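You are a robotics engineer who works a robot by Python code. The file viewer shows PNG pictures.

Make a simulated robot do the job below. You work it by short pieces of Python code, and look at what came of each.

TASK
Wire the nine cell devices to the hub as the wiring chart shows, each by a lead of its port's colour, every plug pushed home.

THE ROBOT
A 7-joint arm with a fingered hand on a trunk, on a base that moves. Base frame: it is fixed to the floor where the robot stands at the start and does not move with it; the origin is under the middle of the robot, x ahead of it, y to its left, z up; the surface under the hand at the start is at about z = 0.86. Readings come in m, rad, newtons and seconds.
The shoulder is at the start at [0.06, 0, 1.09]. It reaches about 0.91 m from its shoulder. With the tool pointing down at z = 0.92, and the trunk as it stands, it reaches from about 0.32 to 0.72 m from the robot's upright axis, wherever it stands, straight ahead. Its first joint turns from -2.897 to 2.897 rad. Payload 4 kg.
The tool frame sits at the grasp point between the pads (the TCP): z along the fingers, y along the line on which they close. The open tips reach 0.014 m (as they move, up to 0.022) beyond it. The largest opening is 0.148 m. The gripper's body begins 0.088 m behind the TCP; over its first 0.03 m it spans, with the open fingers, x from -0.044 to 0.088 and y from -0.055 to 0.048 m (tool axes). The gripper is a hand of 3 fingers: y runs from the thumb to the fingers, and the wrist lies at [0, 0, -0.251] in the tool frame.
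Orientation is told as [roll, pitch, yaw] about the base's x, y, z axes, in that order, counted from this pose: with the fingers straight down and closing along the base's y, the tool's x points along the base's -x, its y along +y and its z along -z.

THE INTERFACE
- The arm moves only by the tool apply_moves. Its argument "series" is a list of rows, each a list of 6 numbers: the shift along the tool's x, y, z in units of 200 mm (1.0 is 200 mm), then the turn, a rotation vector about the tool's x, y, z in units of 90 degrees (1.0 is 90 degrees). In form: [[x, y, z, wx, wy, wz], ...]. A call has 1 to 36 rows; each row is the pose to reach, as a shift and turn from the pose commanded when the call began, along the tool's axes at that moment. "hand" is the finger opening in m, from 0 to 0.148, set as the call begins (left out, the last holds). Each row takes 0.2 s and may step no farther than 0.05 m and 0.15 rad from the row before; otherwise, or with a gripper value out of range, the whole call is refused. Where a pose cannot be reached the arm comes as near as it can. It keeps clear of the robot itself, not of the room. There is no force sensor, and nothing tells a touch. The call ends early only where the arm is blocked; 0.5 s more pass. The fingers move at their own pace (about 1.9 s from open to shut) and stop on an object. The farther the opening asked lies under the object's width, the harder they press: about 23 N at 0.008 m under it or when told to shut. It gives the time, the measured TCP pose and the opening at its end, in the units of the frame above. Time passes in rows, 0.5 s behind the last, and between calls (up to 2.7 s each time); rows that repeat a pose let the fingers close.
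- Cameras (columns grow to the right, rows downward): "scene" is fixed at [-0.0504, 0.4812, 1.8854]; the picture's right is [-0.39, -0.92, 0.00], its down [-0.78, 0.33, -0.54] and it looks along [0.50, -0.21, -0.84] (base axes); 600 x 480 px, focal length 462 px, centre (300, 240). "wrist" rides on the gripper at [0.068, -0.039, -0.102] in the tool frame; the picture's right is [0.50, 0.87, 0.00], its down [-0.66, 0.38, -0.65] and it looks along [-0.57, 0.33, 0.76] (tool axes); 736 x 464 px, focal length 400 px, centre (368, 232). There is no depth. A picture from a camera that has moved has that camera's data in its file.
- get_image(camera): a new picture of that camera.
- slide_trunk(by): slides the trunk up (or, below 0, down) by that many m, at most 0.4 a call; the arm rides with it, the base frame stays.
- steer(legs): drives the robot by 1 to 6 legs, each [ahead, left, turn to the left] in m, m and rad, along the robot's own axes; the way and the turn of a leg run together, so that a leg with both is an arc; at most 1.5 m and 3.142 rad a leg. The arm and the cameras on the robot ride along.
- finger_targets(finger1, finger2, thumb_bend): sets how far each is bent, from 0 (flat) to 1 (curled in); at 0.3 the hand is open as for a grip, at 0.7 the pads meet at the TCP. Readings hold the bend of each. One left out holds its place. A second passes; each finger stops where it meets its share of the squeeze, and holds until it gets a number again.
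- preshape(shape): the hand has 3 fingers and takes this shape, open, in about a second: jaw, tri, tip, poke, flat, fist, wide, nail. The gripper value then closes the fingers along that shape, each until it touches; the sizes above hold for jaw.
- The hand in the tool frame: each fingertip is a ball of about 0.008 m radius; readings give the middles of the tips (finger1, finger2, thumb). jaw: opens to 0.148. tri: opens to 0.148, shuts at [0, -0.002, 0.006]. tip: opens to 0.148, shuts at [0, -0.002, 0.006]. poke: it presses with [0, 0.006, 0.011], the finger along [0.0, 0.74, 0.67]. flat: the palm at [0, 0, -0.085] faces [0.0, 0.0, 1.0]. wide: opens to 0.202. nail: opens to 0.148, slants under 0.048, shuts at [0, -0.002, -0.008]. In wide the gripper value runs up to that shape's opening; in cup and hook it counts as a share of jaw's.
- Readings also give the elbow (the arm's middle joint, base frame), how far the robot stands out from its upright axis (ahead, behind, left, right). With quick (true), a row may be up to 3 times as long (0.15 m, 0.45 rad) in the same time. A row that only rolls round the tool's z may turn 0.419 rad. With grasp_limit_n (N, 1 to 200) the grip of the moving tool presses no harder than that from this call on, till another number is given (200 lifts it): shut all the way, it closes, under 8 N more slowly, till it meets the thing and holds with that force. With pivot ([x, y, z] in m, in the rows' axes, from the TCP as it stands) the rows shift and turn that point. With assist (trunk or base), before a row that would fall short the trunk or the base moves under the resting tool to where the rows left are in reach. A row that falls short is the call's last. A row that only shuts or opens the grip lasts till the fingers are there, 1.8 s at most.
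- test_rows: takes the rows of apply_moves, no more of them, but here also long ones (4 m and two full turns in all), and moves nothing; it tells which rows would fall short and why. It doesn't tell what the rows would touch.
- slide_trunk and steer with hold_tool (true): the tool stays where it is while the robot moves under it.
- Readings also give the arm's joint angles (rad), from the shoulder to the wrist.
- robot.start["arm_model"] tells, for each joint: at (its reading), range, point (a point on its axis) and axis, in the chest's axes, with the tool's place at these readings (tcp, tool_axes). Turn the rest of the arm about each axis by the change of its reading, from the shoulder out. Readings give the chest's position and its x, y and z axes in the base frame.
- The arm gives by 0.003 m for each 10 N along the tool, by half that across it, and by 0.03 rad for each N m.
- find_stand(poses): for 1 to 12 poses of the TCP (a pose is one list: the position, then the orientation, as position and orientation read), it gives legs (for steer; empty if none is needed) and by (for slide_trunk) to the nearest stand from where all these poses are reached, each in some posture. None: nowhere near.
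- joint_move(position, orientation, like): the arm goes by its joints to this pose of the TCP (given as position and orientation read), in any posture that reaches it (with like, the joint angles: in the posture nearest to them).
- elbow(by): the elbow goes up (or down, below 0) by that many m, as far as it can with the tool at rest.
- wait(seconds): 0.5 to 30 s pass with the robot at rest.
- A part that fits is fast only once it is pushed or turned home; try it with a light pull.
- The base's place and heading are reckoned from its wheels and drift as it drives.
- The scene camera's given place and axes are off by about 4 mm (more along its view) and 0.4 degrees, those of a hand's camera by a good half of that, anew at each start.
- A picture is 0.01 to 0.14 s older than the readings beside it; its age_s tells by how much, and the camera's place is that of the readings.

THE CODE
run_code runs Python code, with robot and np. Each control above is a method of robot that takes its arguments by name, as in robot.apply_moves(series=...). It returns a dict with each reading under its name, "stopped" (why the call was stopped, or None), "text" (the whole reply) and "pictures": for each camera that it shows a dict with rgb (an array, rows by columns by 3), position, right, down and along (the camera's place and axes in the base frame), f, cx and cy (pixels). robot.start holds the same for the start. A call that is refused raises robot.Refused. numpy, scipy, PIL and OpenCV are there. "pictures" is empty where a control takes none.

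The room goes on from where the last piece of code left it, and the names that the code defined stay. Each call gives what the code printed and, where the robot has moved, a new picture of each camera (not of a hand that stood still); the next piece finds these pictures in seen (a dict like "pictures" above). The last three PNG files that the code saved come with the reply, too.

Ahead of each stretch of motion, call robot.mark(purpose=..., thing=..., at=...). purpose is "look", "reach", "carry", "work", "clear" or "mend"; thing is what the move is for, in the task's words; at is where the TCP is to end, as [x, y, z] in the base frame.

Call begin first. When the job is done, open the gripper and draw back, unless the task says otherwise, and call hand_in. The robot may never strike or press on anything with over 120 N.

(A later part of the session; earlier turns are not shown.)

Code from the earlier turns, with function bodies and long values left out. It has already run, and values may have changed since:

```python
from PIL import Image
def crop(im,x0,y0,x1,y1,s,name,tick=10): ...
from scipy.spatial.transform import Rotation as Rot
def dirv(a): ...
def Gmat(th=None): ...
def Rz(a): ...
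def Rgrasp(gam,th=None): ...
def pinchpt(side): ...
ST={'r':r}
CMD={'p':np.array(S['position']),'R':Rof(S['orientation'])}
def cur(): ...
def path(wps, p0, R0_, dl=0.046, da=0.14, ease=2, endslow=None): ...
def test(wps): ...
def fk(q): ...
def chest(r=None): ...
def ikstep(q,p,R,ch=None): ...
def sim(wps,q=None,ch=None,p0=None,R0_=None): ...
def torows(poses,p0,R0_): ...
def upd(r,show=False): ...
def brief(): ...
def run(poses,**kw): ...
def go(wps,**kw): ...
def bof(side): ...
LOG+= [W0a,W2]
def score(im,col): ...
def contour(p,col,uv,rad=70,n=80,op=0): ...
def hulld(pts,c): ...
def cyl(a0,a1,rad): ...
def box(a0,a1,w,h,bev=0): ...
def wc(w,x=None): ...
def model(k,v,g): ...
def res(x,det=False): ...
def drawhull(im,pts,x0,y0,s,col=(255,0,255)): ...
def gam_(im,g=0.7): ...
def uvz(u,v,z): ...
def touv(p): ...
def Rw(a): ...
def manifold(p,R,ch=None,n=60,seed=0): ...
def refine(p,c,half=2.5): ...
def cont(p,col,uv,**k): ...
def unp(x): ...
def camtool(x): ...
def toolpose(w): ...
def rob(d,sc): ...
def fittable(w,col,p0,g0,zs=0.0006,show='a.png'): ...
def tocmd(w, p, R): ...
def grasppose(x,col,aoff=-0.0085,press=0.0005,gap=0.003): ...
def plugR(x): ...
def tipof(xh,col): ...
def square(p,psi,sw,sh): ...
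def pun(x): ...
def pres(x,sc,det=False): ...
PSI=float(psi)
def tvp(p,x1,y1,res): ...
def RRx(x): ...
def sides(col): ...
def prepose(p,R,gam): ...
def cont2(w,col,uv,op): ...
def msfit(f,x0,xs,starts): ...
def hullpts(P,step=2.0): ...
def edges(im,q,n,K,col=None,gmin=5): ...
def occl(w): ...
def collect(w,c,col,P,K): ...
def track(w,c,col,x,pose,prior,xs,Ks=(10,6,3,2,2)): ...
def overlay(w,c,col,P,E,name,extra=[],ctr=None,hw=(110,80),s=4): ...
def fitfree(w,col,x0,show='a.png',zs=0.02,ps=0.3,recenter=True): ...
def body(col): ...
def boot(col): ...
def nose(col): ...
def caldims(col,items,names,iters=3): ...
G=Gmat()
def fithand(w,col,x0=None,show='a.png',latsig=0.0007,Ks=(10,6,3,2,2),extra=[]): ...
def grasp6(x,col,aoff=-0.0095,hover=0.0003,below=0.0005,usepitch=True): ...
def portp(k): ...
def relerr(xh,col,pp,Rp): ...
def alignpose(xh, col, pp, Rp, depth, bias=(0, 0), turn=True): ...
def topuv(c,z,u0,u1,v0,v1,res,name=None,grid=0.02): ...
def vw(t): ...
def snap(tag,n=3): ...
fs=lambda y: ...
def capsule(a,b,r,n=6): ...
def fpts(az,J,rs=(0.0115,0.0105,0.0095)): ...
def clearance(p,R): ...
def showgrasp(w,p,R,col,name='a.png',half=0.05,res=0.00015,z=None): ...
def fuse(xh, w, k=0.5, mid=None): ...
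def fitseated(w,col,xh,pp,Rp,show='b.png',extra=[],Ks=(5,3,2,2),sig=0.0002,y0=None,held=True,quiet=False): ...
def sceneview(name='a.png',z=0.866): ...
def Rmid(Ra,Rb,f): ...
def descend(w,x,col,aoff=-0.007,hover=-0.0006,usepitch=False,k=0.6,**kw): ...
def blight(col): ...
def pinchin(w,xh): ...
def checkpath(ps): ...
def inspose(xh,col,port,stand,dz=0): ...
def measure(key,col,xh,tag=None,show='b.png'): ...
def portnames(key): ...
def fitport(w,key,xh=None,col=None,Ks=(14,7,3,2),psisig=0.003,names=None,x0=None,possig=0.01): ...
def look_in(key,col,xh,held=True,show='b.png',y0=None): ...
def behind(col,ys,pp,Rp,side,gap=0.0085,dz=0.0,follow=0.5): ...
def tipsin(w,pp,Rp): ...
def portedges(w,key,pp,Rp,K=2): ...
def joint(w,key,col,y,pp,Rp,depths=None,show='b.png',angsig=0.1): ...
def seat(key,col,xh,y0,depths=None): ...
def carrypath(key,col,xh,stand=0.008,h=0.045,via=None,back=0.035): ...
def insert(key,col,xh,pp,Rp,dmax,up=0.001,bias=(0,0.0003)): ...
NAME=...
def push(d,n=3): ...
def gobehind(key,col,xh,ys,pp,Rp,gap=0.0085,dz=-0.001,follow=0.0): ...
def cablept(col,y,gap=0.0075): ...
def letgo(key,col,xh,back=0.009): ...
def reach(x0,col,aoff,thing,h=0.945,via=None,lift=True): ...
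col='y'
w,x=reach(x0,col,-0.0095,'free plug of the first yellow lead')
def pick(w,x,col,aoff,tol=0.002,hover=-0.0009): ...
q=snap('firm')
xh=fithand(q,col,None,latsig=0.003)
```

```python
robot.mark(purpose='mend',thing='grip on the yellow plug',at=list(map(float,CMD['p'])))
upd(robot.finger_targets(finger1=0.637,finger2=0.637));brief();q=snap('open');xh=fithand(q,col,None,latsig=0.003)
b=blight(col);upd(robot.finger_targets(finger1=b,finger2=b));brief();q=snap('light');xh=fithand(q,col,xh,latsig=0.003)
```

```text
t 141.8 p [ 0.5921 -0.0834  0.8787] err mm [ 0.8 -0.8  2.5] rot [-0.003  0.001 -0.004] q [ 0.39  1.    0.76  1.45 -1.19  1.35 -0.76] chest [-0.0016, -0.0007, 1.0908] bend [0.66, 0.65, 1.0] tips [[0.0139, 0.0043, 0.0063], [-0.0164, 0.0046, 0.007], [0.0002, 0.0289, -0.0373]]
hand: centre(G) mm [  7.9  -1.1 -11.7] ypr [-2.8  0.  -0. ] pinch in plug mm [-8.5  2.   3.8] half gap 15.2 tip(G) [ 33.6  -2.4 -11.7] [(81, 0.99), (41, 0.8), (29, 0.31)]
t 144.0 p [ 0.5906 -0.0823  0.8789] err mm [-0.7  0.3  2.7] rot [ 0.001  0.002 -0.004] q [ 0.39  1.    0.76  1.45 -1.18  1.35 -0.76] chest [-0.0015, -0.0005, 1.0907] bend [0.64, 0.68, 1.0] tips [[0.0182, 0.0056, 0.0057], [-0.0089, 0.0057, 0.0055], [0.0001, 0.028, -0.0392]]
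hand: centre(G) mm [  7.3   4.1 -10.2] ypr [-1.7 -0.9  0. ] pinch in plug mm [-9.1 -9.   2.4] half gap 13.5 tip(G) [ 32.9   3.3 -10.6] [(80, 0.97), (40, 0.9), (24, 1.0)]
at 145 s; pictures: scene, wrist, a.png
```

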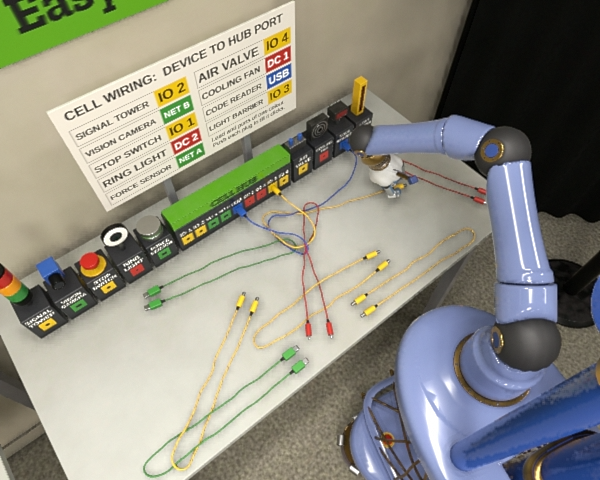

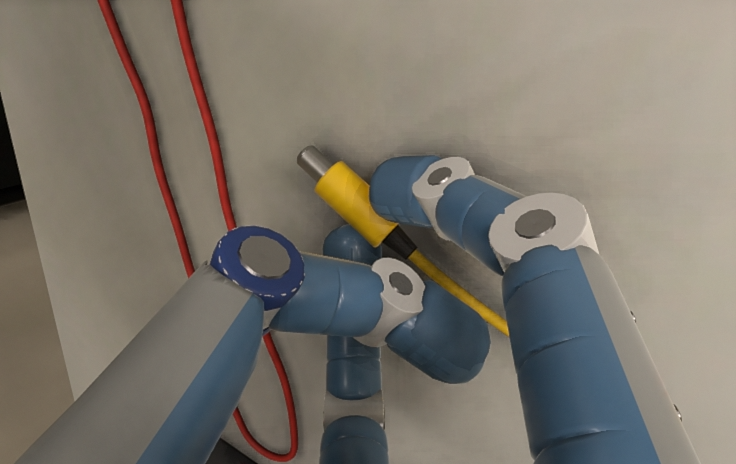

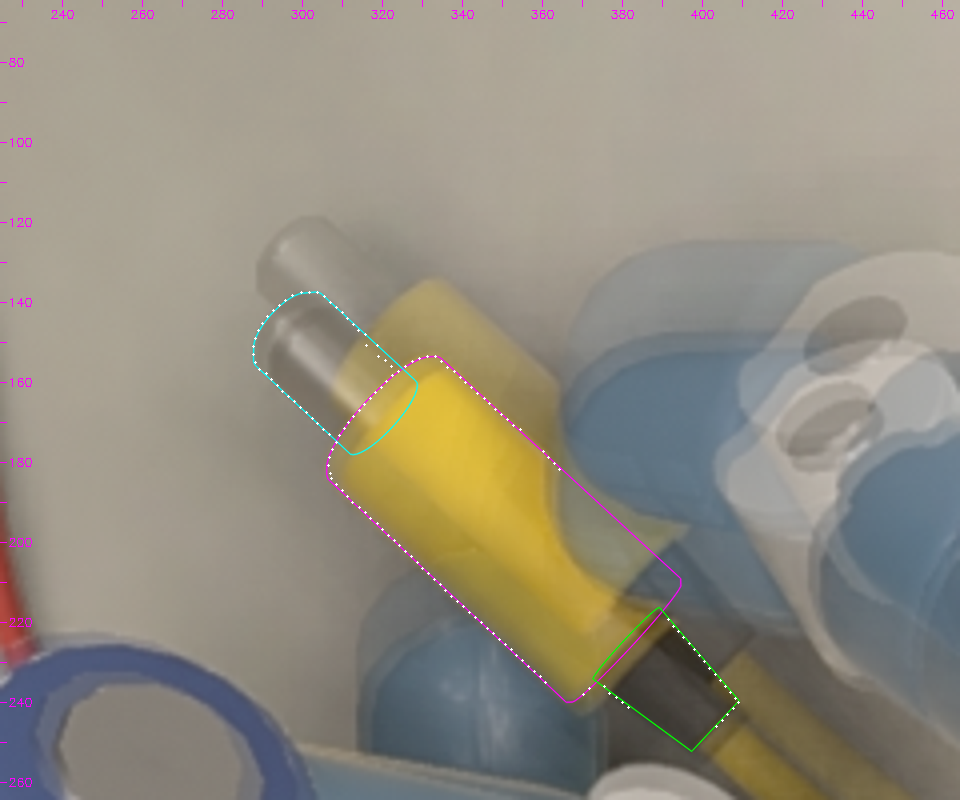

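```python
r=robot.get_image(camera='wrist');print({k:v for k,v in r.items() if k not in('pictures',)})
```

```text
{'stopped': None, 'text': 'taken', 'taken': ''}
at 147 s; pictures: none, as the robot has not moved
```

```python
ims=[robot.get_image(camera='wrist')['pictures']['wrist']['rgb'] for i in range(4)]
Image.fromarray(np.concatenate([np.concatenate([crop(gam_(i),260,110,500,300,2,None) for i in ims[k:k+2]],1) for k in(0,2)],0)).save('a.png')
```

```text
at 147 s; pictures: a.png
```

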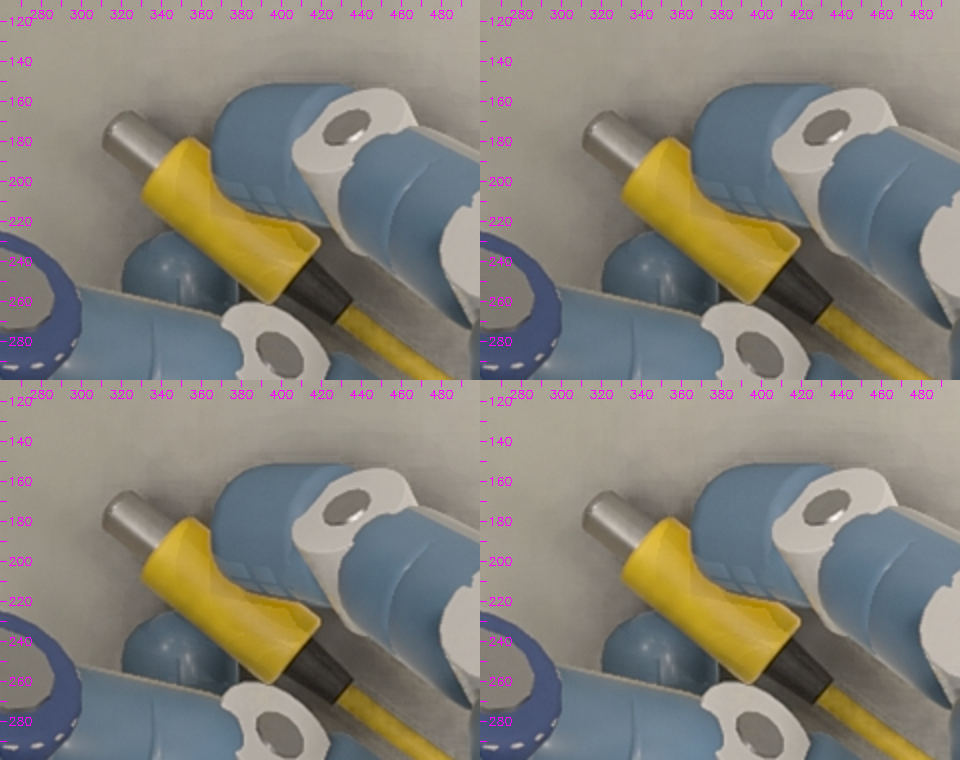

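```python
upd(robot.finger_targets(finger1=0.625,finger2=0.625));brief();w=snap('open')
x=fitfree(w,col,x,zs=0.001,ps=0.02)
p,R=grasp6(x,col,aoff=-0.0095,hover=-0.0006,usepitch=False);print(p,(p-cur()[0])*1e3,Rot.from_matrix(R@cur()[1].T).as_rotvec())
```

```text
t 148.7 p [ 0.5899 -0.0832  0.8785] err mm [-1.4 -0.6  2.3] rot [ 0.001  0.002 -0.006] q [ 0.39  1.    0.76  1.45 -1.19  1.35 -0.76] chest [-0.0017, -0.0005, 1.0908] bend [0.65, 0.63, 1.0] tips [[0.0148, 0.009, 0.0048], [-0.0212, 0.0078, 0.0059], [0.0002, 0.0288, -0.0382]]
plug y [ 0.5933 -0.0808  0.8672] above rest mm -0.4 yaw -1.621 pitch,roll deg [-0.2  0. ] [(72, 1.0), (41, 0.88), (17, 1.0)]
[ 0.5936 -0.0753  0.8795] [3.7181 7.9126 0.9636] [-0.0007 -0.002   0.0306]
at 149 s; pictures: scene, wrist, a.png
```

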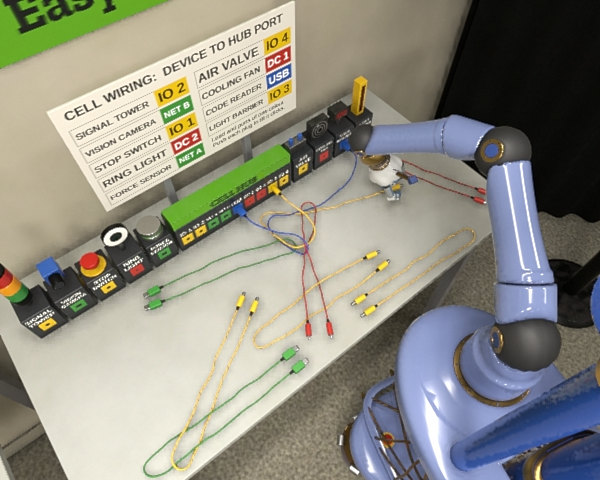

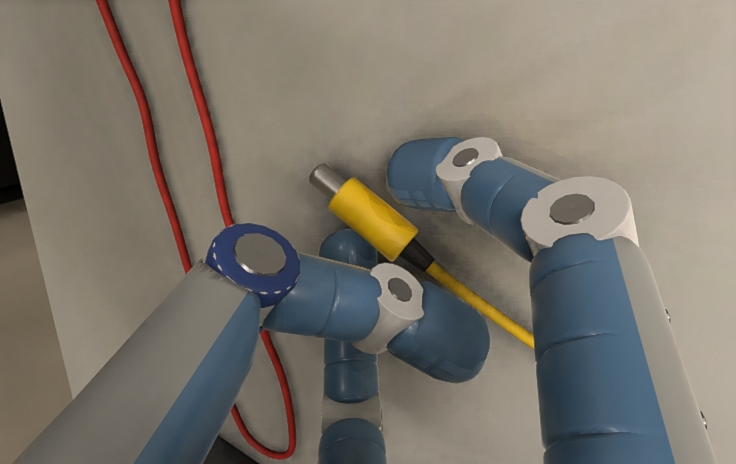

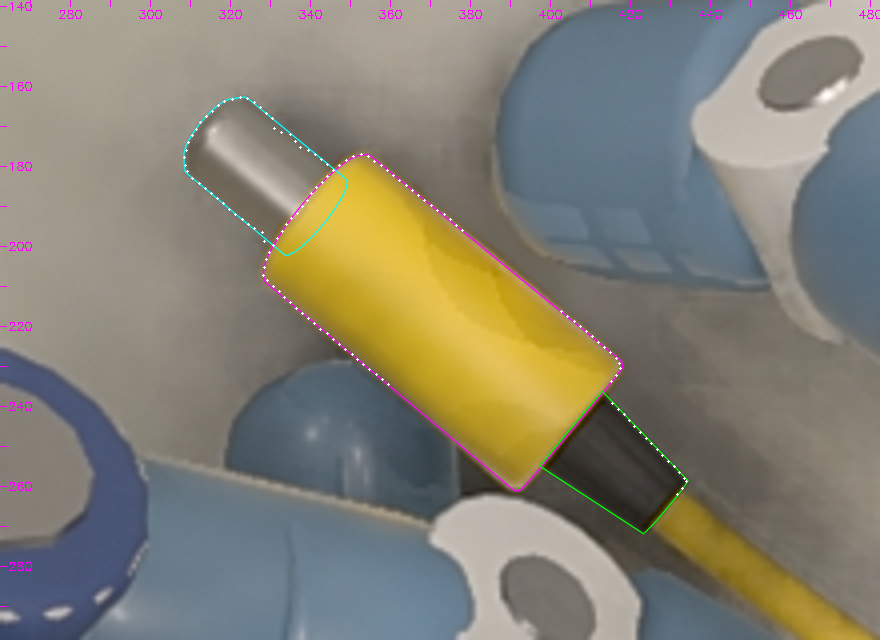

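```python
p[2]=0.8780
robot.mark(purpose='mend',thing='grip on the yellow plug',at=list(map(float,p)))
p0_=CMD['p'].copy()
run([(p0_*0.7+p*0.3+[0,0,0.006],Rmid(CMD['R'],R,0.4)),(p+[0,0,0.005],R),(p+[0,0,0.0015],R),(p,R)])
q=snap('at');xh=fithand(q,col,None,latsig=0.003)
```

```text
t 150.0 p [ 0.5926 -0.0748  0.8784] err mm [-1.   0.5  0.4] rot [-0.     0.001 -0.005] q [ 0.37  1.    0.76  1.45 -1.19  1.35 -0.77] chest [-0.0018, -0.0006, 1.0909] bend [0.63, 0.63, 1.0] tips [[0.0197, 0.009, 0.0055], [-0.0206, 0.0088, 0.0057], [0.0002, 0.0288, -0.0382]]
hand: centre(G) mm [  5.2   3.1 -12.4] ypr [ 0.4 -0.8  0. ] pinch in plug mm [-10.2  -2.6   2.9] half gap 20.2 tip(G) [ 30.9   3.3 -12.7] [(111, 0.99), (39, 0.85), (34, 1.0)]
at 150 s; pictures: scene, wrist, a.png
```

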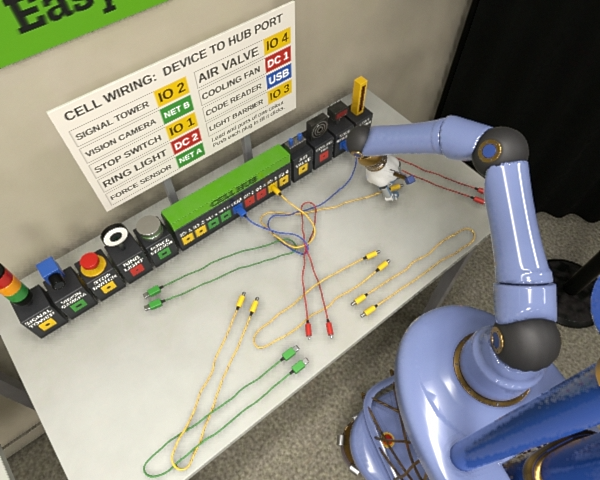

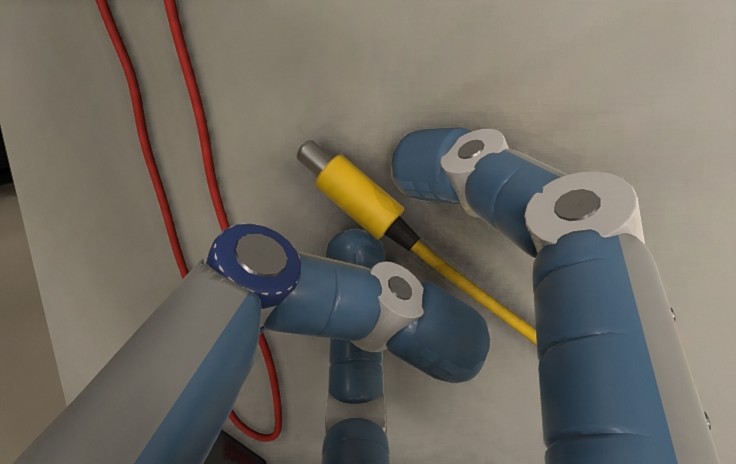

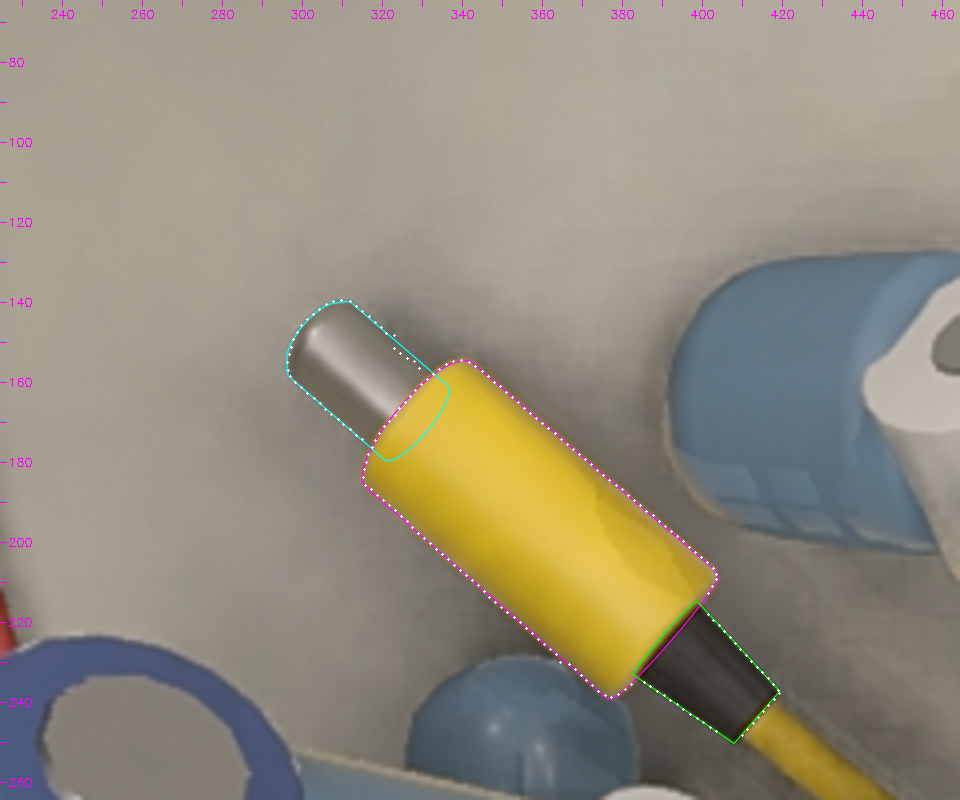

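```python
upd(robot.finger_targets(finger1=0.648,finger2=0.648));brief();q=snap('near');xh=fithand(q,col,None,latsig=0.003)
dz=(G.T@xh[:3])[2]+0.0102
print('sink',dz)
run([(CMD['p']+[0,0,dz],CMD['R'])]);q=snap('near');xh=fithand(q,col,None,latsig=0.003)
```

```text
t 151.0 p [ 0.593  -0.0752  0.8779] err mm [-0.6  0.1 -0.1] rot [ 0.001 -0.001 -0.002] q [ 0.37  1.    0.76  1.45 -1.19  1.35 -0.77] chest [-0.0016, -0.0007, 1.0907] bend [0.65, 0.66, 1.0] tips [[0.0145, 0.011, 0.0059], [-0.012, 0.0093, 0.0053], [0.0002, 0.0287, -0.0384]]
hand: centre(G) mm [  4.1  -2.6 -11.9] ypr [-6.9 -1.2 -0. ] pinch in plug mm [-10.2   0.2   1.7] half gap 13.3 tip(G) [ 29.6  -5.7 -12.4] [(88, 1.0), (43, 0.81), (34, 1.0)]
sink -0.0016758278687348978
t 151.7 p [ 0.5942 -0.0745  0.8784] err mm [0.6 0.8 2.1] rot [-0.002 -0.002 -0.002] q [ 0.37  1.    0.76  1.45 -1.19  1.35 -0.77] chest [-0.0017, -0.0007, 1.0908] bend [0.65, 0.67, 1.0] tips [[0.0154, 0.0102, 0.0034], [-0.0123, 0.0074, 0.0049], [0.0002, 0.0287, -0.0384]]
hand: centre(G) mm [  4.4  -2.7 -11.4] ypr [-6.9 -1.4 -0. ] pinch in plug mm [-10.1  -0.1   3.1] half gap 13.9 tip(G) [ 29.9  -5.8 -12. ] [(88, 0.99), (43, 0.91), (32, 1.0)]
at 152 s; pictures: scene, wrist, a.png
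```

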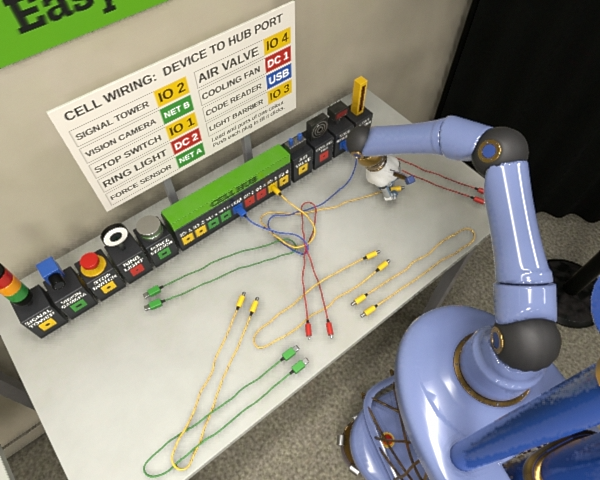

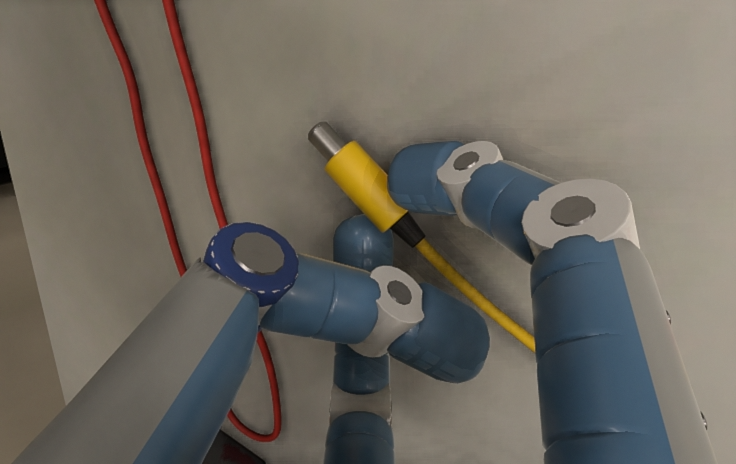

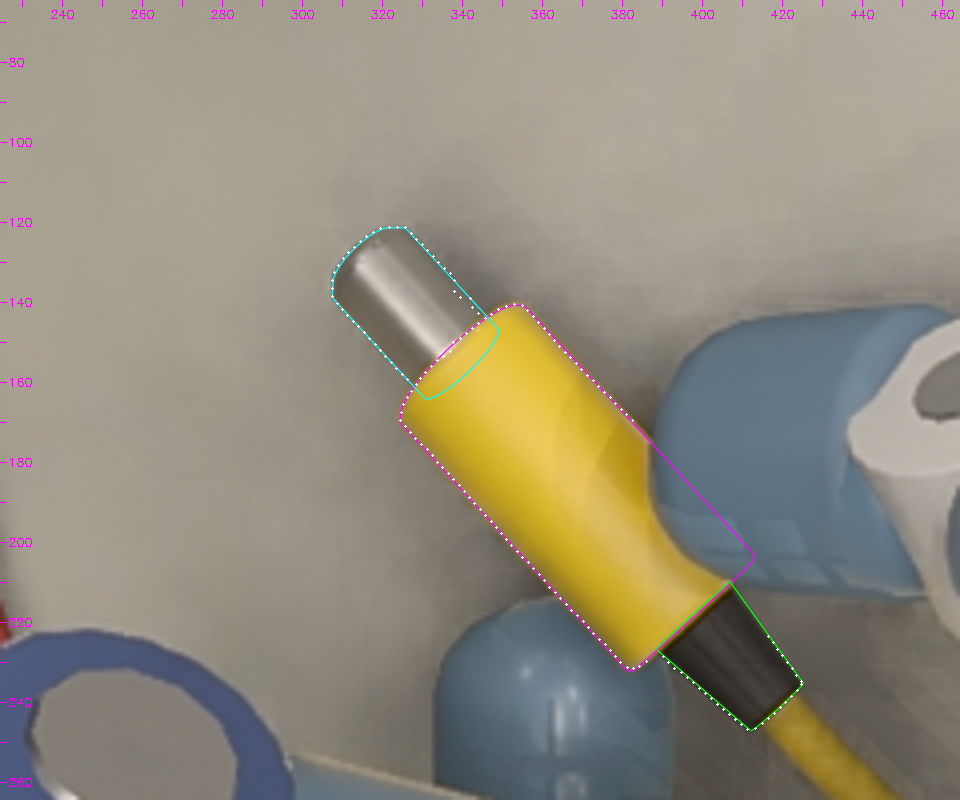

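```python
upd(robot.finger_targets(finger1=0.85,finger2=0.85));brief();q=snap('firm');xh=fithand(q,col,xh,latsig=0.003)
```

```text
t 152.9 p [ 0.5925 -0.0753  0.876 ] err mm [-1.1 -0.  -0.3] rot [-0.     0.002 -0.004] q [ 0.37  1.01  0.76  1.45 -1.19  1.34 -0.77] chest [-0.0014, -0.0008, 1.0908] bend [0.67, 0.7, 1.0] tips [[0.0142, 0.0059, 0.0042], [-0.0106, 0.0029, 0.0031], [-0.0008, 0.0274, -0.0408]]
hand: centre(G) mm [ 7.9 -3.1 -7.9] ypr [-6.3  1.5 -0. ] pinch in plug mm [-9.9  0.2  2.8] half gap 12.4 tip(G) [33.5 -6.  -7.3] [(90, 0.89), (44, 0.98), (30, 1.0)]
at 153 s; pictures: scene, wrist, a.png
```

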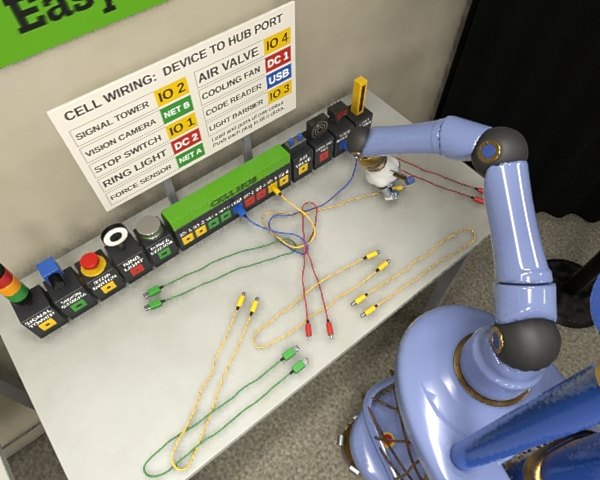

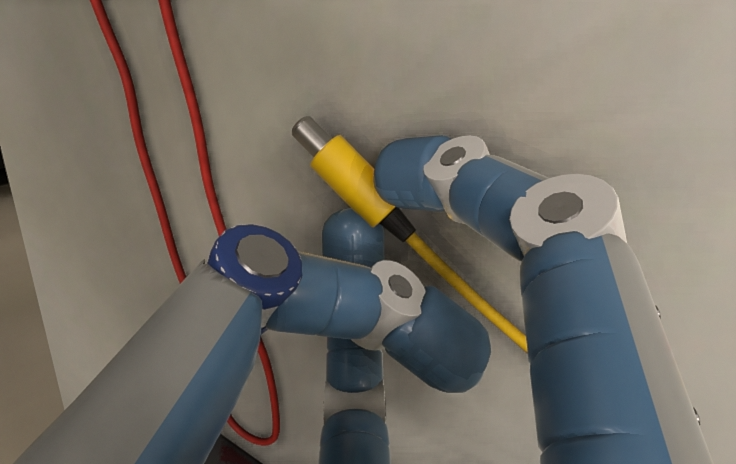

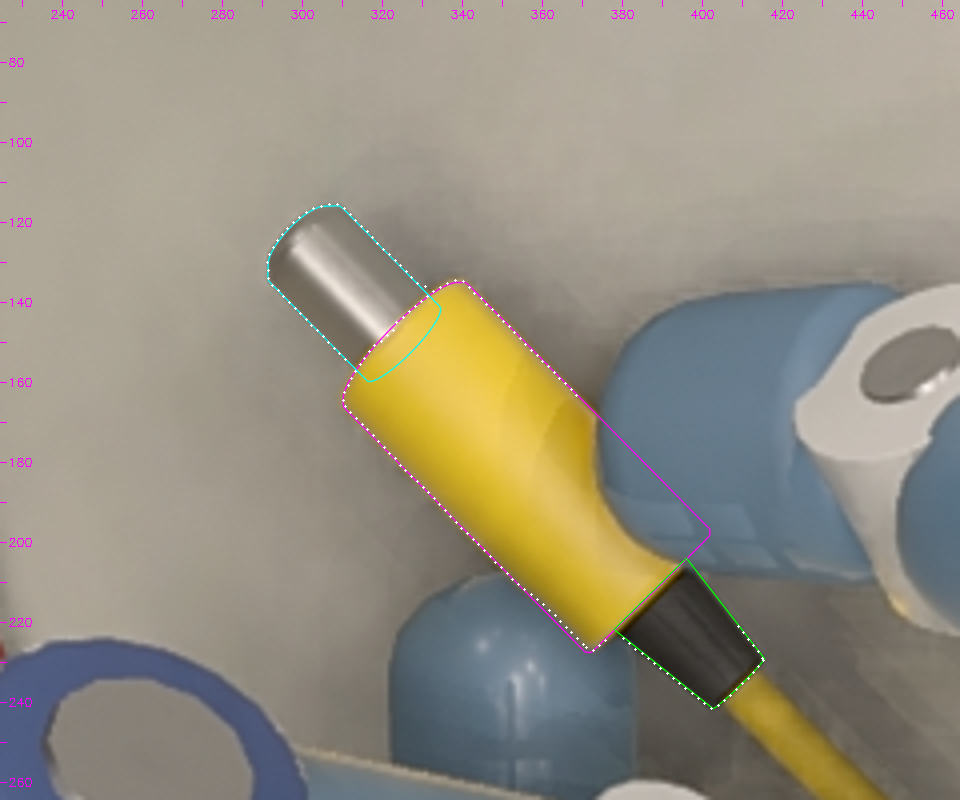

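```python
tags=[q['tag'] for q in LOG]
i0=tags.index('preY2g')
xx=None
for q_ in LOG[:tags.index('IO3l')]:
    if q_['r']['bend'][0]>0.66 and q_['r']['bend'][0]<0.72:
        print(q_['tag'],q_['r']['t'],q_['r']['bend'],q_['r']['fingertips'][:2],end=' ')
        try: fithand(q_,'y',None,latsig=0.003,show=None)
        except Exception as e: print('x')
```

```text
Traceback (most recent call last):
  File "code125", line 5, in <module>
    if q_['r']['bend'][0]>0.66 and q_['r']['bend'][0]<0.72:
       ~~~~~~~^^^^^^^^
KeyError: 'bend'
at 153 s; pictures: none, as the robot has not moved
```

```python
for q_ in LOG[:tags.index('IO3l')]:
    b_=q_.get('r',{}).get('bend')
    if b_ and 0.66<b_[0]<0.72:
        print(q_['tag'],q_['r']['t'],b_,q_['r']['fingertips'][:2],end=' ')
        try: fithand(q_,'y',None,latsig=0.003,show=None)
        except Exception as e: print('x')
```

```text
gripY2 36.8 [0.67, 0.67, 1.0] [[0.0118, 0.0059, 0.0068], [-0.0107, 0.005, 0.0072]] hand: centre(G) mm [  5.4  -0.9 -13.4] ypr [-1.  0.  0.] pinch in plug mm [-6.6  0.2  4.6] half gap 11.2 tip(G) [ 31.1  -1.3 -13.3] [(80, 0.89), (40, 0.97), (22, 0.59)]
liftY2 38.1 [0.67, 0.67, 1.0] [[0.0111, 0.0059, 0.0065], [-0.0116, 0.0064, 0.0065]] hand: centre(G) mm [  4.8  -0.3 -13.9] ypr [-0.6  1.2 -0. ] pinch in plug mm [-6.8  0.5  5.3] half gap 11.3 tip(G) [ 30.5  -0.6 -13.3] [(56, 0.86), (41, 0.98), (21, 0.33)]
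IO3a 41.9 [0.68, 0.68, 1.0] [[0.0098, 0.006, 0.0055], [-0.0101, 0.0063, 0.006]] hand: centre(G) mm [11.3 -0.4 -4.8] ypr [ -1.4 -48.    0. ] pinch in plug mm [ -6.8   0.3 -12.3] half gap 10.0 tip(G) [ 28.5  -0.8 -23.9] [(10, 0.8), (17, 0.65), (2, 1.0)]
lay 54.4 [0.7, 0.67, 1.0] [[0.0054, 0.0004, 0.0073], [-0.0119, 0.0047, 0.0069]] hand: centre(G) mm [14.6  1.3  8.4] ypr [-0.4 74.8 -0. ] pinch in plug mm [-18.8   1.9   8.6] half gap 8.7 tip(G) [21.3  1.2 33.2] [(19, 0.58), (18, 0.39), 0]
firmY2e 60.3 [0.69, 0.68, 1.0] [[0.0125, 0.0047, 0.0032], [-0.0131, 0.0042, 0.004]] hand: centre(G) mm [ 9.6  0.8 -7. ] ypr [ 1.8 -2.4 -0. ] pinch in plug mm [-11.7  -0.1   1.1] half gap 12.8 tip(G) [35.3  1.6 -8.1] [(89, 0.97), (39, 1.0), (24, 0.71)]
IO3g 61.9 [0.69, 0.68, 1.0] [[0.0125, 0.0047, 0.0032], [-0.0131, 0.0042, 0.004]] hand: centre(G) mm [ 9.9  1.5 -8. ] ypr [ 1.5 -0.1 -0. ] pinch in plug mm [-11.9  -0.9   2.7] half gap 12.8 tip(G) [35.6  2.2 -8.1] [(90, 0.98), (40, 0.97), (23, 0.91)]
IO3h 63.3 [0.68, 0.68, 1.0] [[0.0124, 0.0049, 0.0036], [-0.0125, 0.0055, 0.0045]] hand: centre(G) mm [ 7.8  0.8 -7.9] ypr [-1.1  6.5 -0. ] pinch in plug mm [-10.  -1.   3.] half gap 12.4 tip(G) [33.3  0.3 -5. ] [(81, 0.99), (36, 0.83), (24, 1.0)]
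IO3i 64.3 [0.69, 0.69, 1.0] [[0.0111, 0.0063, 0.0023], [-0.0111, 0.0065, 0.0032]] hand: centre(G) mm [  5.7   2.4 -14.6] ypr [ 1.7 11.9  0. ] pinch in plug mm [-7.9 -2.1 10.9] half gap 11.1 tip(G) [30.9  3.2 -9.3] [(48, 0.77), (24, 0.25), 0]
IO3k 68.1 [0.69, 0.67, 1.0] [[0.0098, 0.0052, 0.005], [-0.0113, 0.0066, 0.0073]] hand: centre(G) mm [ 4.4  0.2 -8.3] ypr [ 0.2 22.  -0. ] pinch in plug mm [-6.   0.6  2.4] half gap 10.6 tip(G) [28.2  0.2  1.4] [(35, 0.4), (24, 0.46), (10, 0.3)]
at 153 s; pictures: none, as the robot has not moved
```

```python
def carry(key,col,xh,**kw):
    ps,P=carrypath(key,col,xh,**kw)
    if checkpath(ps):
        robot.mark(purpose='carry',thing={'y':'yellow','r':'red','g':'green','b':'blue'}[col]+' plug to '+NAME[key],at=list(map(float,P)))
        run(ps);return measure(key,col,xh)
w,xh,pp,Rp=carry('LB',col,xh,h=0.025)
```

```text
rows 18 min clearance 28.7 would fall short: row 17, 18 (row 17: joint 7 at its end (1 is at the shoulder); short by 0.022 m and 0.052 rad; another posture of the arm reaches the last pose; with assist the robot looks for a place from which the rows are in reach)
Traceback (most recent call last):
  File "code127", line 6, in <module>
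    w,xh,pp,Rp=carry('LB',col,xh,h=0.025)
    ^^^^^^^^^^
TypeError: cannot unpack non-iterable NoneType object
at 153 s; pictures: scene, wrist
```

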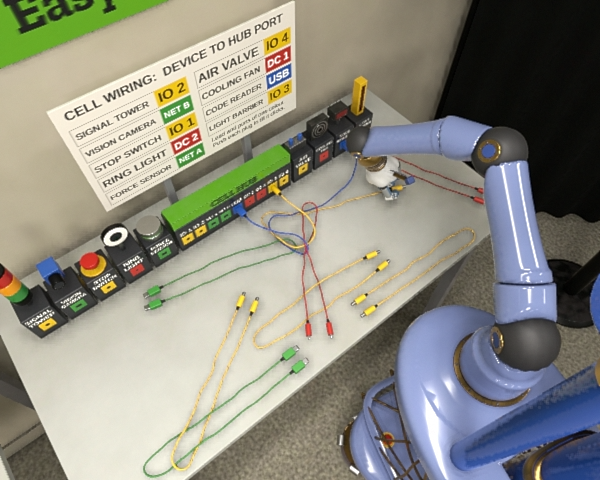

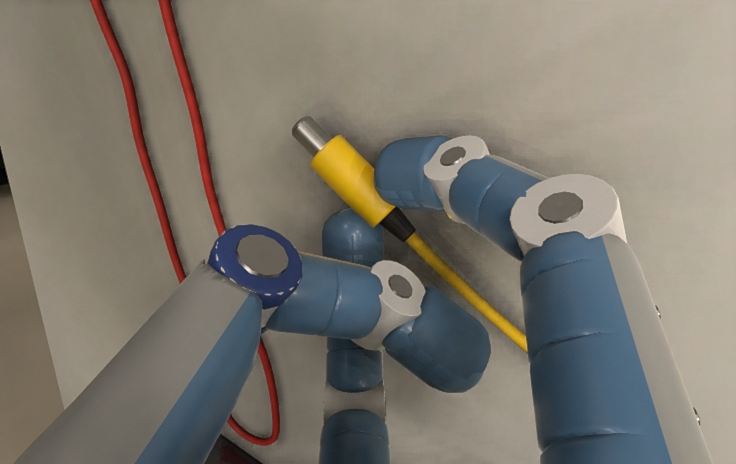

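```python
np.set_printoptions(suppress=True,linewidth=160)
P,R=inspose(xh,col,portp('LB'),-0.006)
M=manifold(P,R,n=80);M=M[np.argsort(M[:,2])];print(M[M[:,6]<0].round(2)[::2])
for dy in(0,3,6.3,9):
    xq=xh.copy();xq[3]+=np.radians(dy)
    ps,P=carrypath('LB',col,xq,h=0.025);ps.append(inspose(xq,col,portp('LB'),-0.01))
    print(dy,robot.test_rows(series=torows(ps,CMD['p'],CMD['R']))['text'][:200])
```

```text
[[-0.29  1.48 -1.53  1.03 -1.21 -1.37 -1.15  0.39  0.06  1.12]
 [-0.25  1.29 -1.16  1.03 -1.56 -1.17 -1.19  0.38  0.05  1.17]
 [-0.16  1.16 -0.85  1.03 -1.85 -1.01 -1.17  0.38  0.02  1.2 ]
 [-0.03  1.06 -0.51  1.03 -2.18 -0.86 -1.08  0.37 -0.01  1.23]
 [ 0.    1.05 -0.44  1.03 -2.25 -0.84 -1.06  0.37 -0.02  1.23]
 [ 0.08  1.02 -0.28  1.03 -2.41 -0.79 -0.99  0.36 -0.03  1.24]
 [ 0.57  1.15  0.82  1.03  2.53 -0.76 -0.32  0.34 -0.15  1.21]
 [ 0.61  1.18  0.92  1.03  2.4  -0.79 -0.26  0.34 -0.16  1.2 ]
 [ 0.62  1.2   0.96  1.03  2.34 -0.81 -0.24  0.34 -0.16  1.19]
 [ 0.64  1.23  1.03  1.03  2.26 -0.83 -0.21  0.34 -0.17  1.19]
 [ 0.69  1.35  1.29  1.03  1.97 -0.95 -0.11  0.34 -0.19  1.15]
 [ 0.71  1.43  1.44  1.03  1.79 -1.04 -0.08  0.34 -0.19  1.13]
 [ 0.7   1.63  1.8   1.03  1.44 -1.24 -0.07  0.34 -0.19  1.08]]
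0 would fall short: row 17, 18, 19 (row 17: joint 7 at its end (1 is at the shoulder); short by 0.022 m and 0.052 rad; another posture of the arm reaches the last pose; with assist the robot looks for a
3 would fall short: row 17, 18, 19 (row 17: joint 7 at its end (1 is at the shoulder); short by 0.007 m and 0.017 rad; another posture of the arm reaches the last pose; with assist the robot looks for a
6.3 would fall short: row 18 (row 18: joint 7 at its end (1 is at the shoulder); short by 0.012 m and 0.0 rad; another posture of the arm reaches the last pose; with assist the robot looks for a place fro
9 every row is in reach
fingertips at the last pose, as now bent (base frame): [[0.769, -0.097, 0.901], [0.766, -0.073, 0.903], [0.727, -0.092, 0.93]]
at 153 s; pictures: scene, wrist
```

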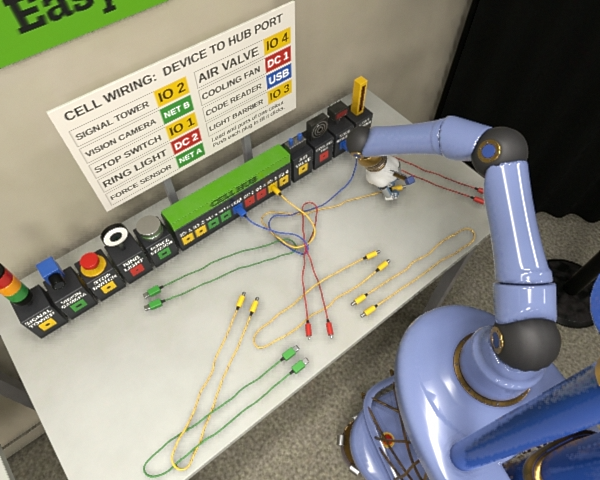

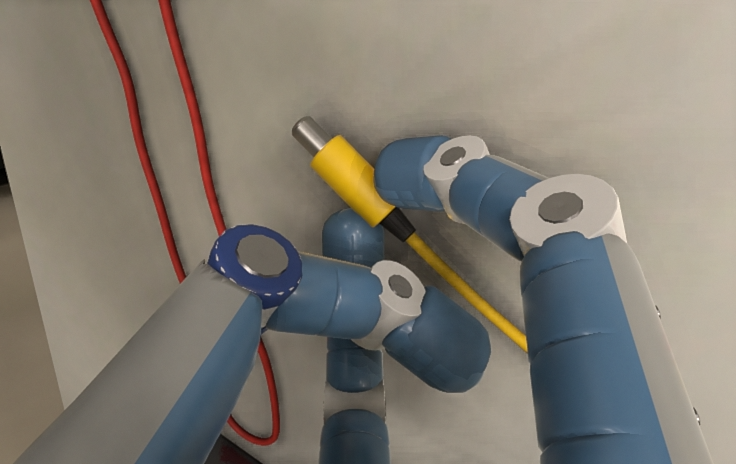

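```python
def rolled(xh,roll):
    x=xh.copy();x[5]=0;R=plugR(x)@Rot.from_rotvec([-roll,0,0]).as_matrix()
    e=Rot.from_matrix(Gmat().T@R).as_euler('ZYX');x[3:]=[e[0],-e[1],e[2]];return x
for ro in(-20,-12,-6,6,12,20):
    xq=rolled(xh,np.radians(ro))
    ps,P=carrypath('LB',col,xq,h=0.025);ps.append(inspose(xq,col,portp('LB'),-0.012))
    q=np.array(ST['r']['joint angles'])
    for p_,R_ in ps:q,e=ikstep(q,p_,R_)
    M=manifold(*ps[-1],n=60);M=M[(M[:,5]>0)&(M[:,6]<0)]
    print(ro,q.round(2),(M[:,6].max().round(2) if len(M) else None),robot.test_rows(series=torows(ps,CMD['p'],CMD['R']))['text'][:100].split('\n')[0])
```

```text
-20 [ 0.57  1.16  0.98  1.21 -1.39  0.8  -2.95] -2.94 every row is in reach
-12 [ 0.63  1.23  1.1   1.14 -1.28  0.85 -3.1 ] None would fall short: row 19 (row 19: joint 7 at its end (1 is at the shoulder); short by 0.02 m and 0.0
-6 [ 0.65  1.29  1.18  1.07 -1.21  0.9  -3.19] None would fall short: row 17, 18, 19 (row 17: joint 7 at its end (1 is at the shoulder); short by 0.008 
6 [ 0.67  1.41  1.34  0.89 -1.09  1.02 -3.36] None would fall short: row 16, 17, 18, 19 (row 16: joint 7 at its end (1 is at the shoulder); short by 0.
12 [ 0.65  1.46  1.42  0.78 -1.04  1.09 -3.44] None would fall short: row 16, 17, 18, 19 (row 16: joint 7 at its end (1 is at the shoulder); short by 0.
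20 [ 0.59  1.52  1.51  0.57 -0.97  1.21 -3.54] None would fall short: row 16, 17, 18, 19 (row 16: joint 7 at its end (1 is at the shoulder); short by 0.
at 153 s; pictures: scene, wrist
```

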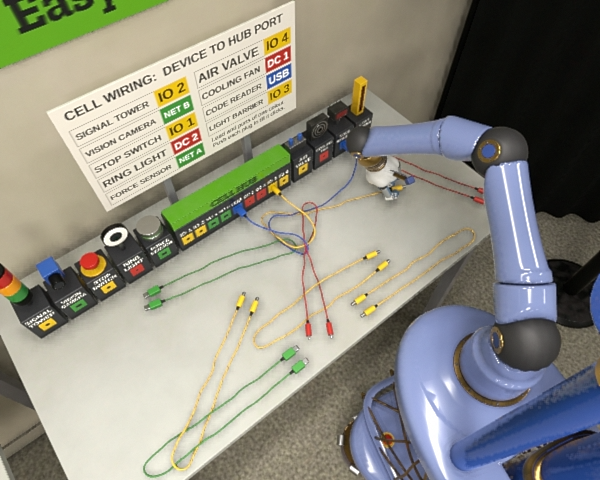

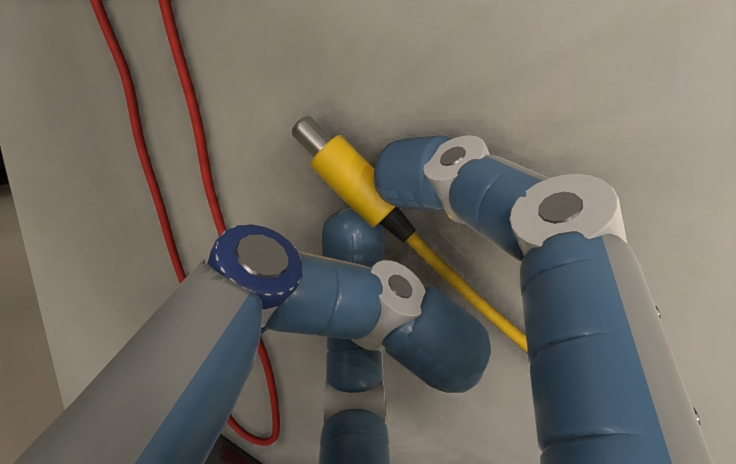

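```python
print(ST['r']['text'][:1500])
cp,cR=chest();V=dirv(PSI+np.pi/2);U=dirv(PSI)
ps,P=carrypath('LB',col,xh,h=0.025);ps.append(inspose(xh,col,portp('LB'),-0.012))
for du,dv,dz in[(0,0,-0.15),(0,0,-0.08),(0,0,0.08),(0,-0.08,0),(0,-0.12,0),(0,-0.16,0),(0,-0.2,0)]:
    ch=(cp+du*U+dv*V+[0,0,dz],cR)
    q=np.array(ST['r']['joint angles'])
    for f in np.linspace(0.1,1,10): q,e=ikstep(q,CMD['p'],CMD['R'],(cp+(ch[0]-cp)*f,cR))
    for p_,R_ in ps:q,e=ikstep(q,p_,R_,ch)
    print(du,dv,dz,q.round(2),round(e,4))
```

```text
t: 152.9
position: [0.5925, -0.0753, 0.876]
orientation: [-0.524, 0.002, -0.054]
width: 0.0372
shape: fingers
bend: [0.67, 0.7, 1.0]
fingertips: [[0.0142, 0.0059, 0.0042], [-0.0106, 0.0029, 0.0031], [-0.0008, 0.0274, -0.0408]]
joint angles: [0.37, 1.007, 0.756, 1.45, -1.192, 1.344, -0.766]
elbow: [0.347, -0.0849, 1.2481]
trunk travel left (down, up): [-0.525, 0.065]
robot x, y, heading: [0.0008, -0.0019, 0.001]
stands out: [0.654, 0.285, 0.34, 0.261]
chest position: [-0.0014, -0.0008, 1.0908]
chest axes: [[1.0, 0.0, -0.0001], [0.0, 1.0, 0.0], [0.0001, 0.0, 1.0]]
0 0 -0.15 [ 0.58  1.18  1.38  0.73 -1.05  1.25 -3.37] 0.0
0 0 -0.08 [ 0.65  1.26  1.34  0.9  -1.1   1.1  -3.31] 0.0
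0 0 0.08 [ 0.65  1.45  1.17  0.98 -1.16  0.82 -3.29] 0.0
0 -0.08 0 [ 0.64  1.27  1.22  1.21 -1.21  0.87 -3.01] 0.0
0 -0.12 0 [ 0.6   1.23  1.19  1.29 -1.25  0.84 -2.89] 0.0
0 -0.16 0 [ 0.55  1.2   1.18  1.35 -1.28  0.82 -2.77] 0.0
0 -0.2 0 [ 0.49  1.18  1.16  1.39 -1.32  0.82 -2.66] 0.0
at 153 s; pictures: none, as the robot has not moved
```

```python
robot.mark(purpose='carry',thing='yellow plug to the light barrier',at=list(map(float,inspose(xh,col,portp('LB'),0.008)[0])))
old=dict(p=CMD['p'].copy(),R=CMD['R'].copy())
r=upd(robot.steer(legs=[[0.039,-0.145,0]],hold_tool=True),show=True);brief()
q=snap('firm');xh=fithand(q,col,xh,latsig=0.003)
```

```text
t: 156.4
position: [0.5936, -0.0733, 0.8759]
orientation: [-0.525, 0.0, -0.053]
width: 0.037
shape: fingers
bend: [0.67, 0.7, 1.0]
fingertips: [[0.0142, 0.0059, 0.0042], [-0.0094, 0.0037, 0.0024], [-0.0008, 0.0274, -0.0408]]
joint angles: [0.129, 1.021, 0.812, 1.473, -1.119, 1.454, -0.52]
elbow: [0.3995, -0.1533, 1.2456]
trunk travel left (down, up): [-0.525, 0.065]
robot x, y, heading: [0.0368, -0.1406, -0.002]
stands out: [0.614, 0.327, 0.34, 0.286]
chest position: [0.0383, -0.1431, 1.0914]
chest axes: [[1.0, 0.0003, -0.0003], [-0.0003, 1.0, -0.0002], [0.0003, 0.0002, 1.0]]
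t 156.4 p [ 0.5936 -0.0733  0.8759] err mm [-0.   2.  -0.4] rot [-0.001  0.    -0.003] q [ 0.13  1.02  0.81  1.47 -1.12  1.45 -0.52] chest [0.0383, -0.1431, 1.0914] bend [0.67, 0.7, 1.0] tips [[0.0142, 0.0059, 0.0042], [-0.0094, 0.0037, 0.0024], [-0.0008, 0.0274, -0.0408]]
hand: centre(G) mm [ 8.  -3.  -8.1] ypr [-5.5  1.5 -0. ] pinch in plug mm [-10.4  -0.5   3.1] half gap 11.8 tip(G) [33.6 -5.4 -7.4] [(90, 0.89), (43, 1.0), (29, 0.97)]
at 156 s; pictures: scene, wrist, a.png
```

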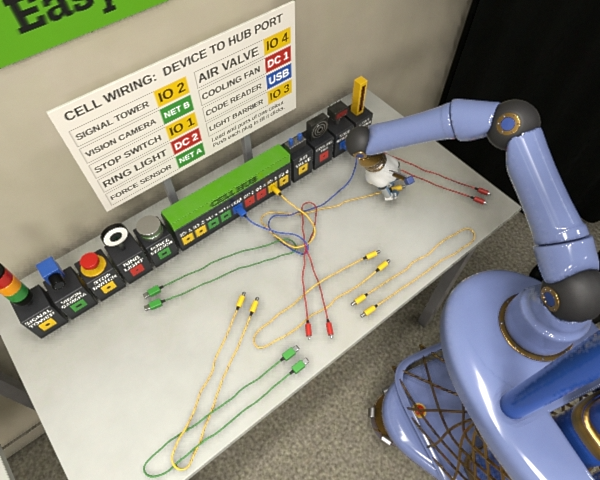

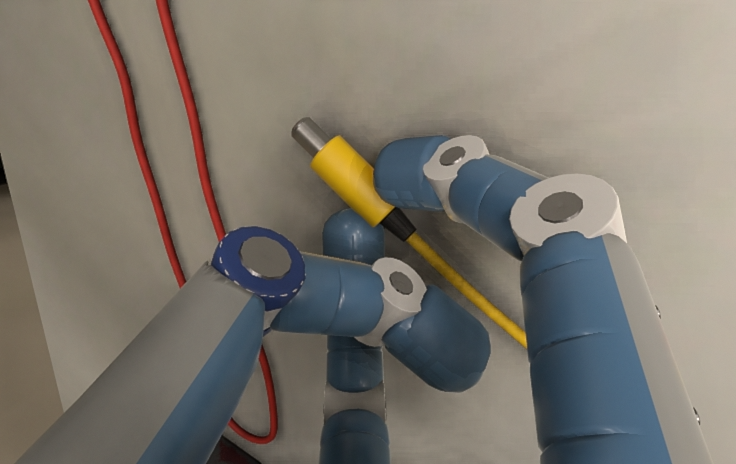

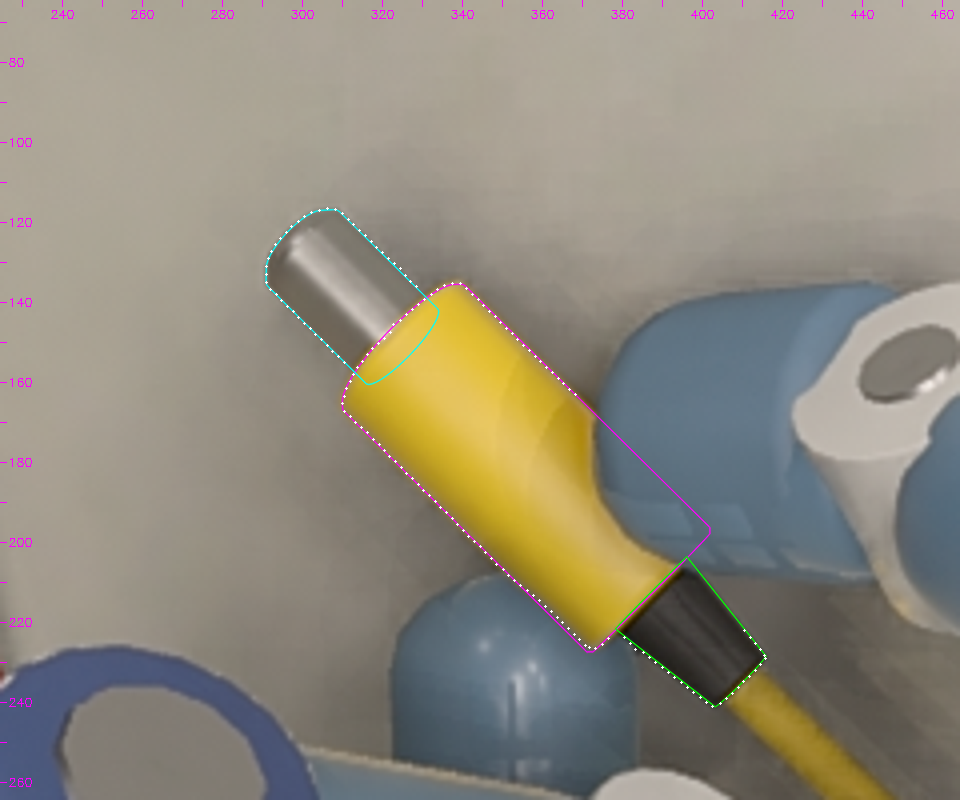

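```python
CMD['p']=CMD['p']+[0,0.001,0]
w,xh,pp,Rp=carry('LB',col,xh,h=0.025,stand=0.010)
```

```text
rows 18 min clearance 30.7 every row is in reach
t 160.5 p [ 0.7503 -0.0869  0.9054] err mm [ 0.4  1.5 -1.7] rot [ 0.001  0.001 -0.004] q [ 0.62  1.15  1.16  1.46 -1.28  0.78 -2.72] chest [0.0381, -0.1432, 1.091] bend [0.68, 0.7, 1.0] tips [[0.0132, 0.0054, 0.0027], [-0.0094, 0.0037, 0.0024], [-0.0008, 0.0274, -0.0408]]
hand: centre(G) mm [ 8.2 -2.6 -8.6] ypr [-7.4  6.8  0. ] pinch in plug mm [-10.3  -0.7   5.4] half gap 11.3 tip(G) [33.5 -5.9 -5.6] [(89, 0.76), (46, 0.96), (21, 1.0)]
port LB shift uvz mm [1.2 1.  0.8] rot [-0.0001  0.      0.0001] {'LB': (95, 1.0)}
tip from socket (in, left, up) mm [-11.04  -2.36   1.11] ypr [-2.2  5.5 -0. ]
at 161 s; pictures: scene, wrist, b.png
```

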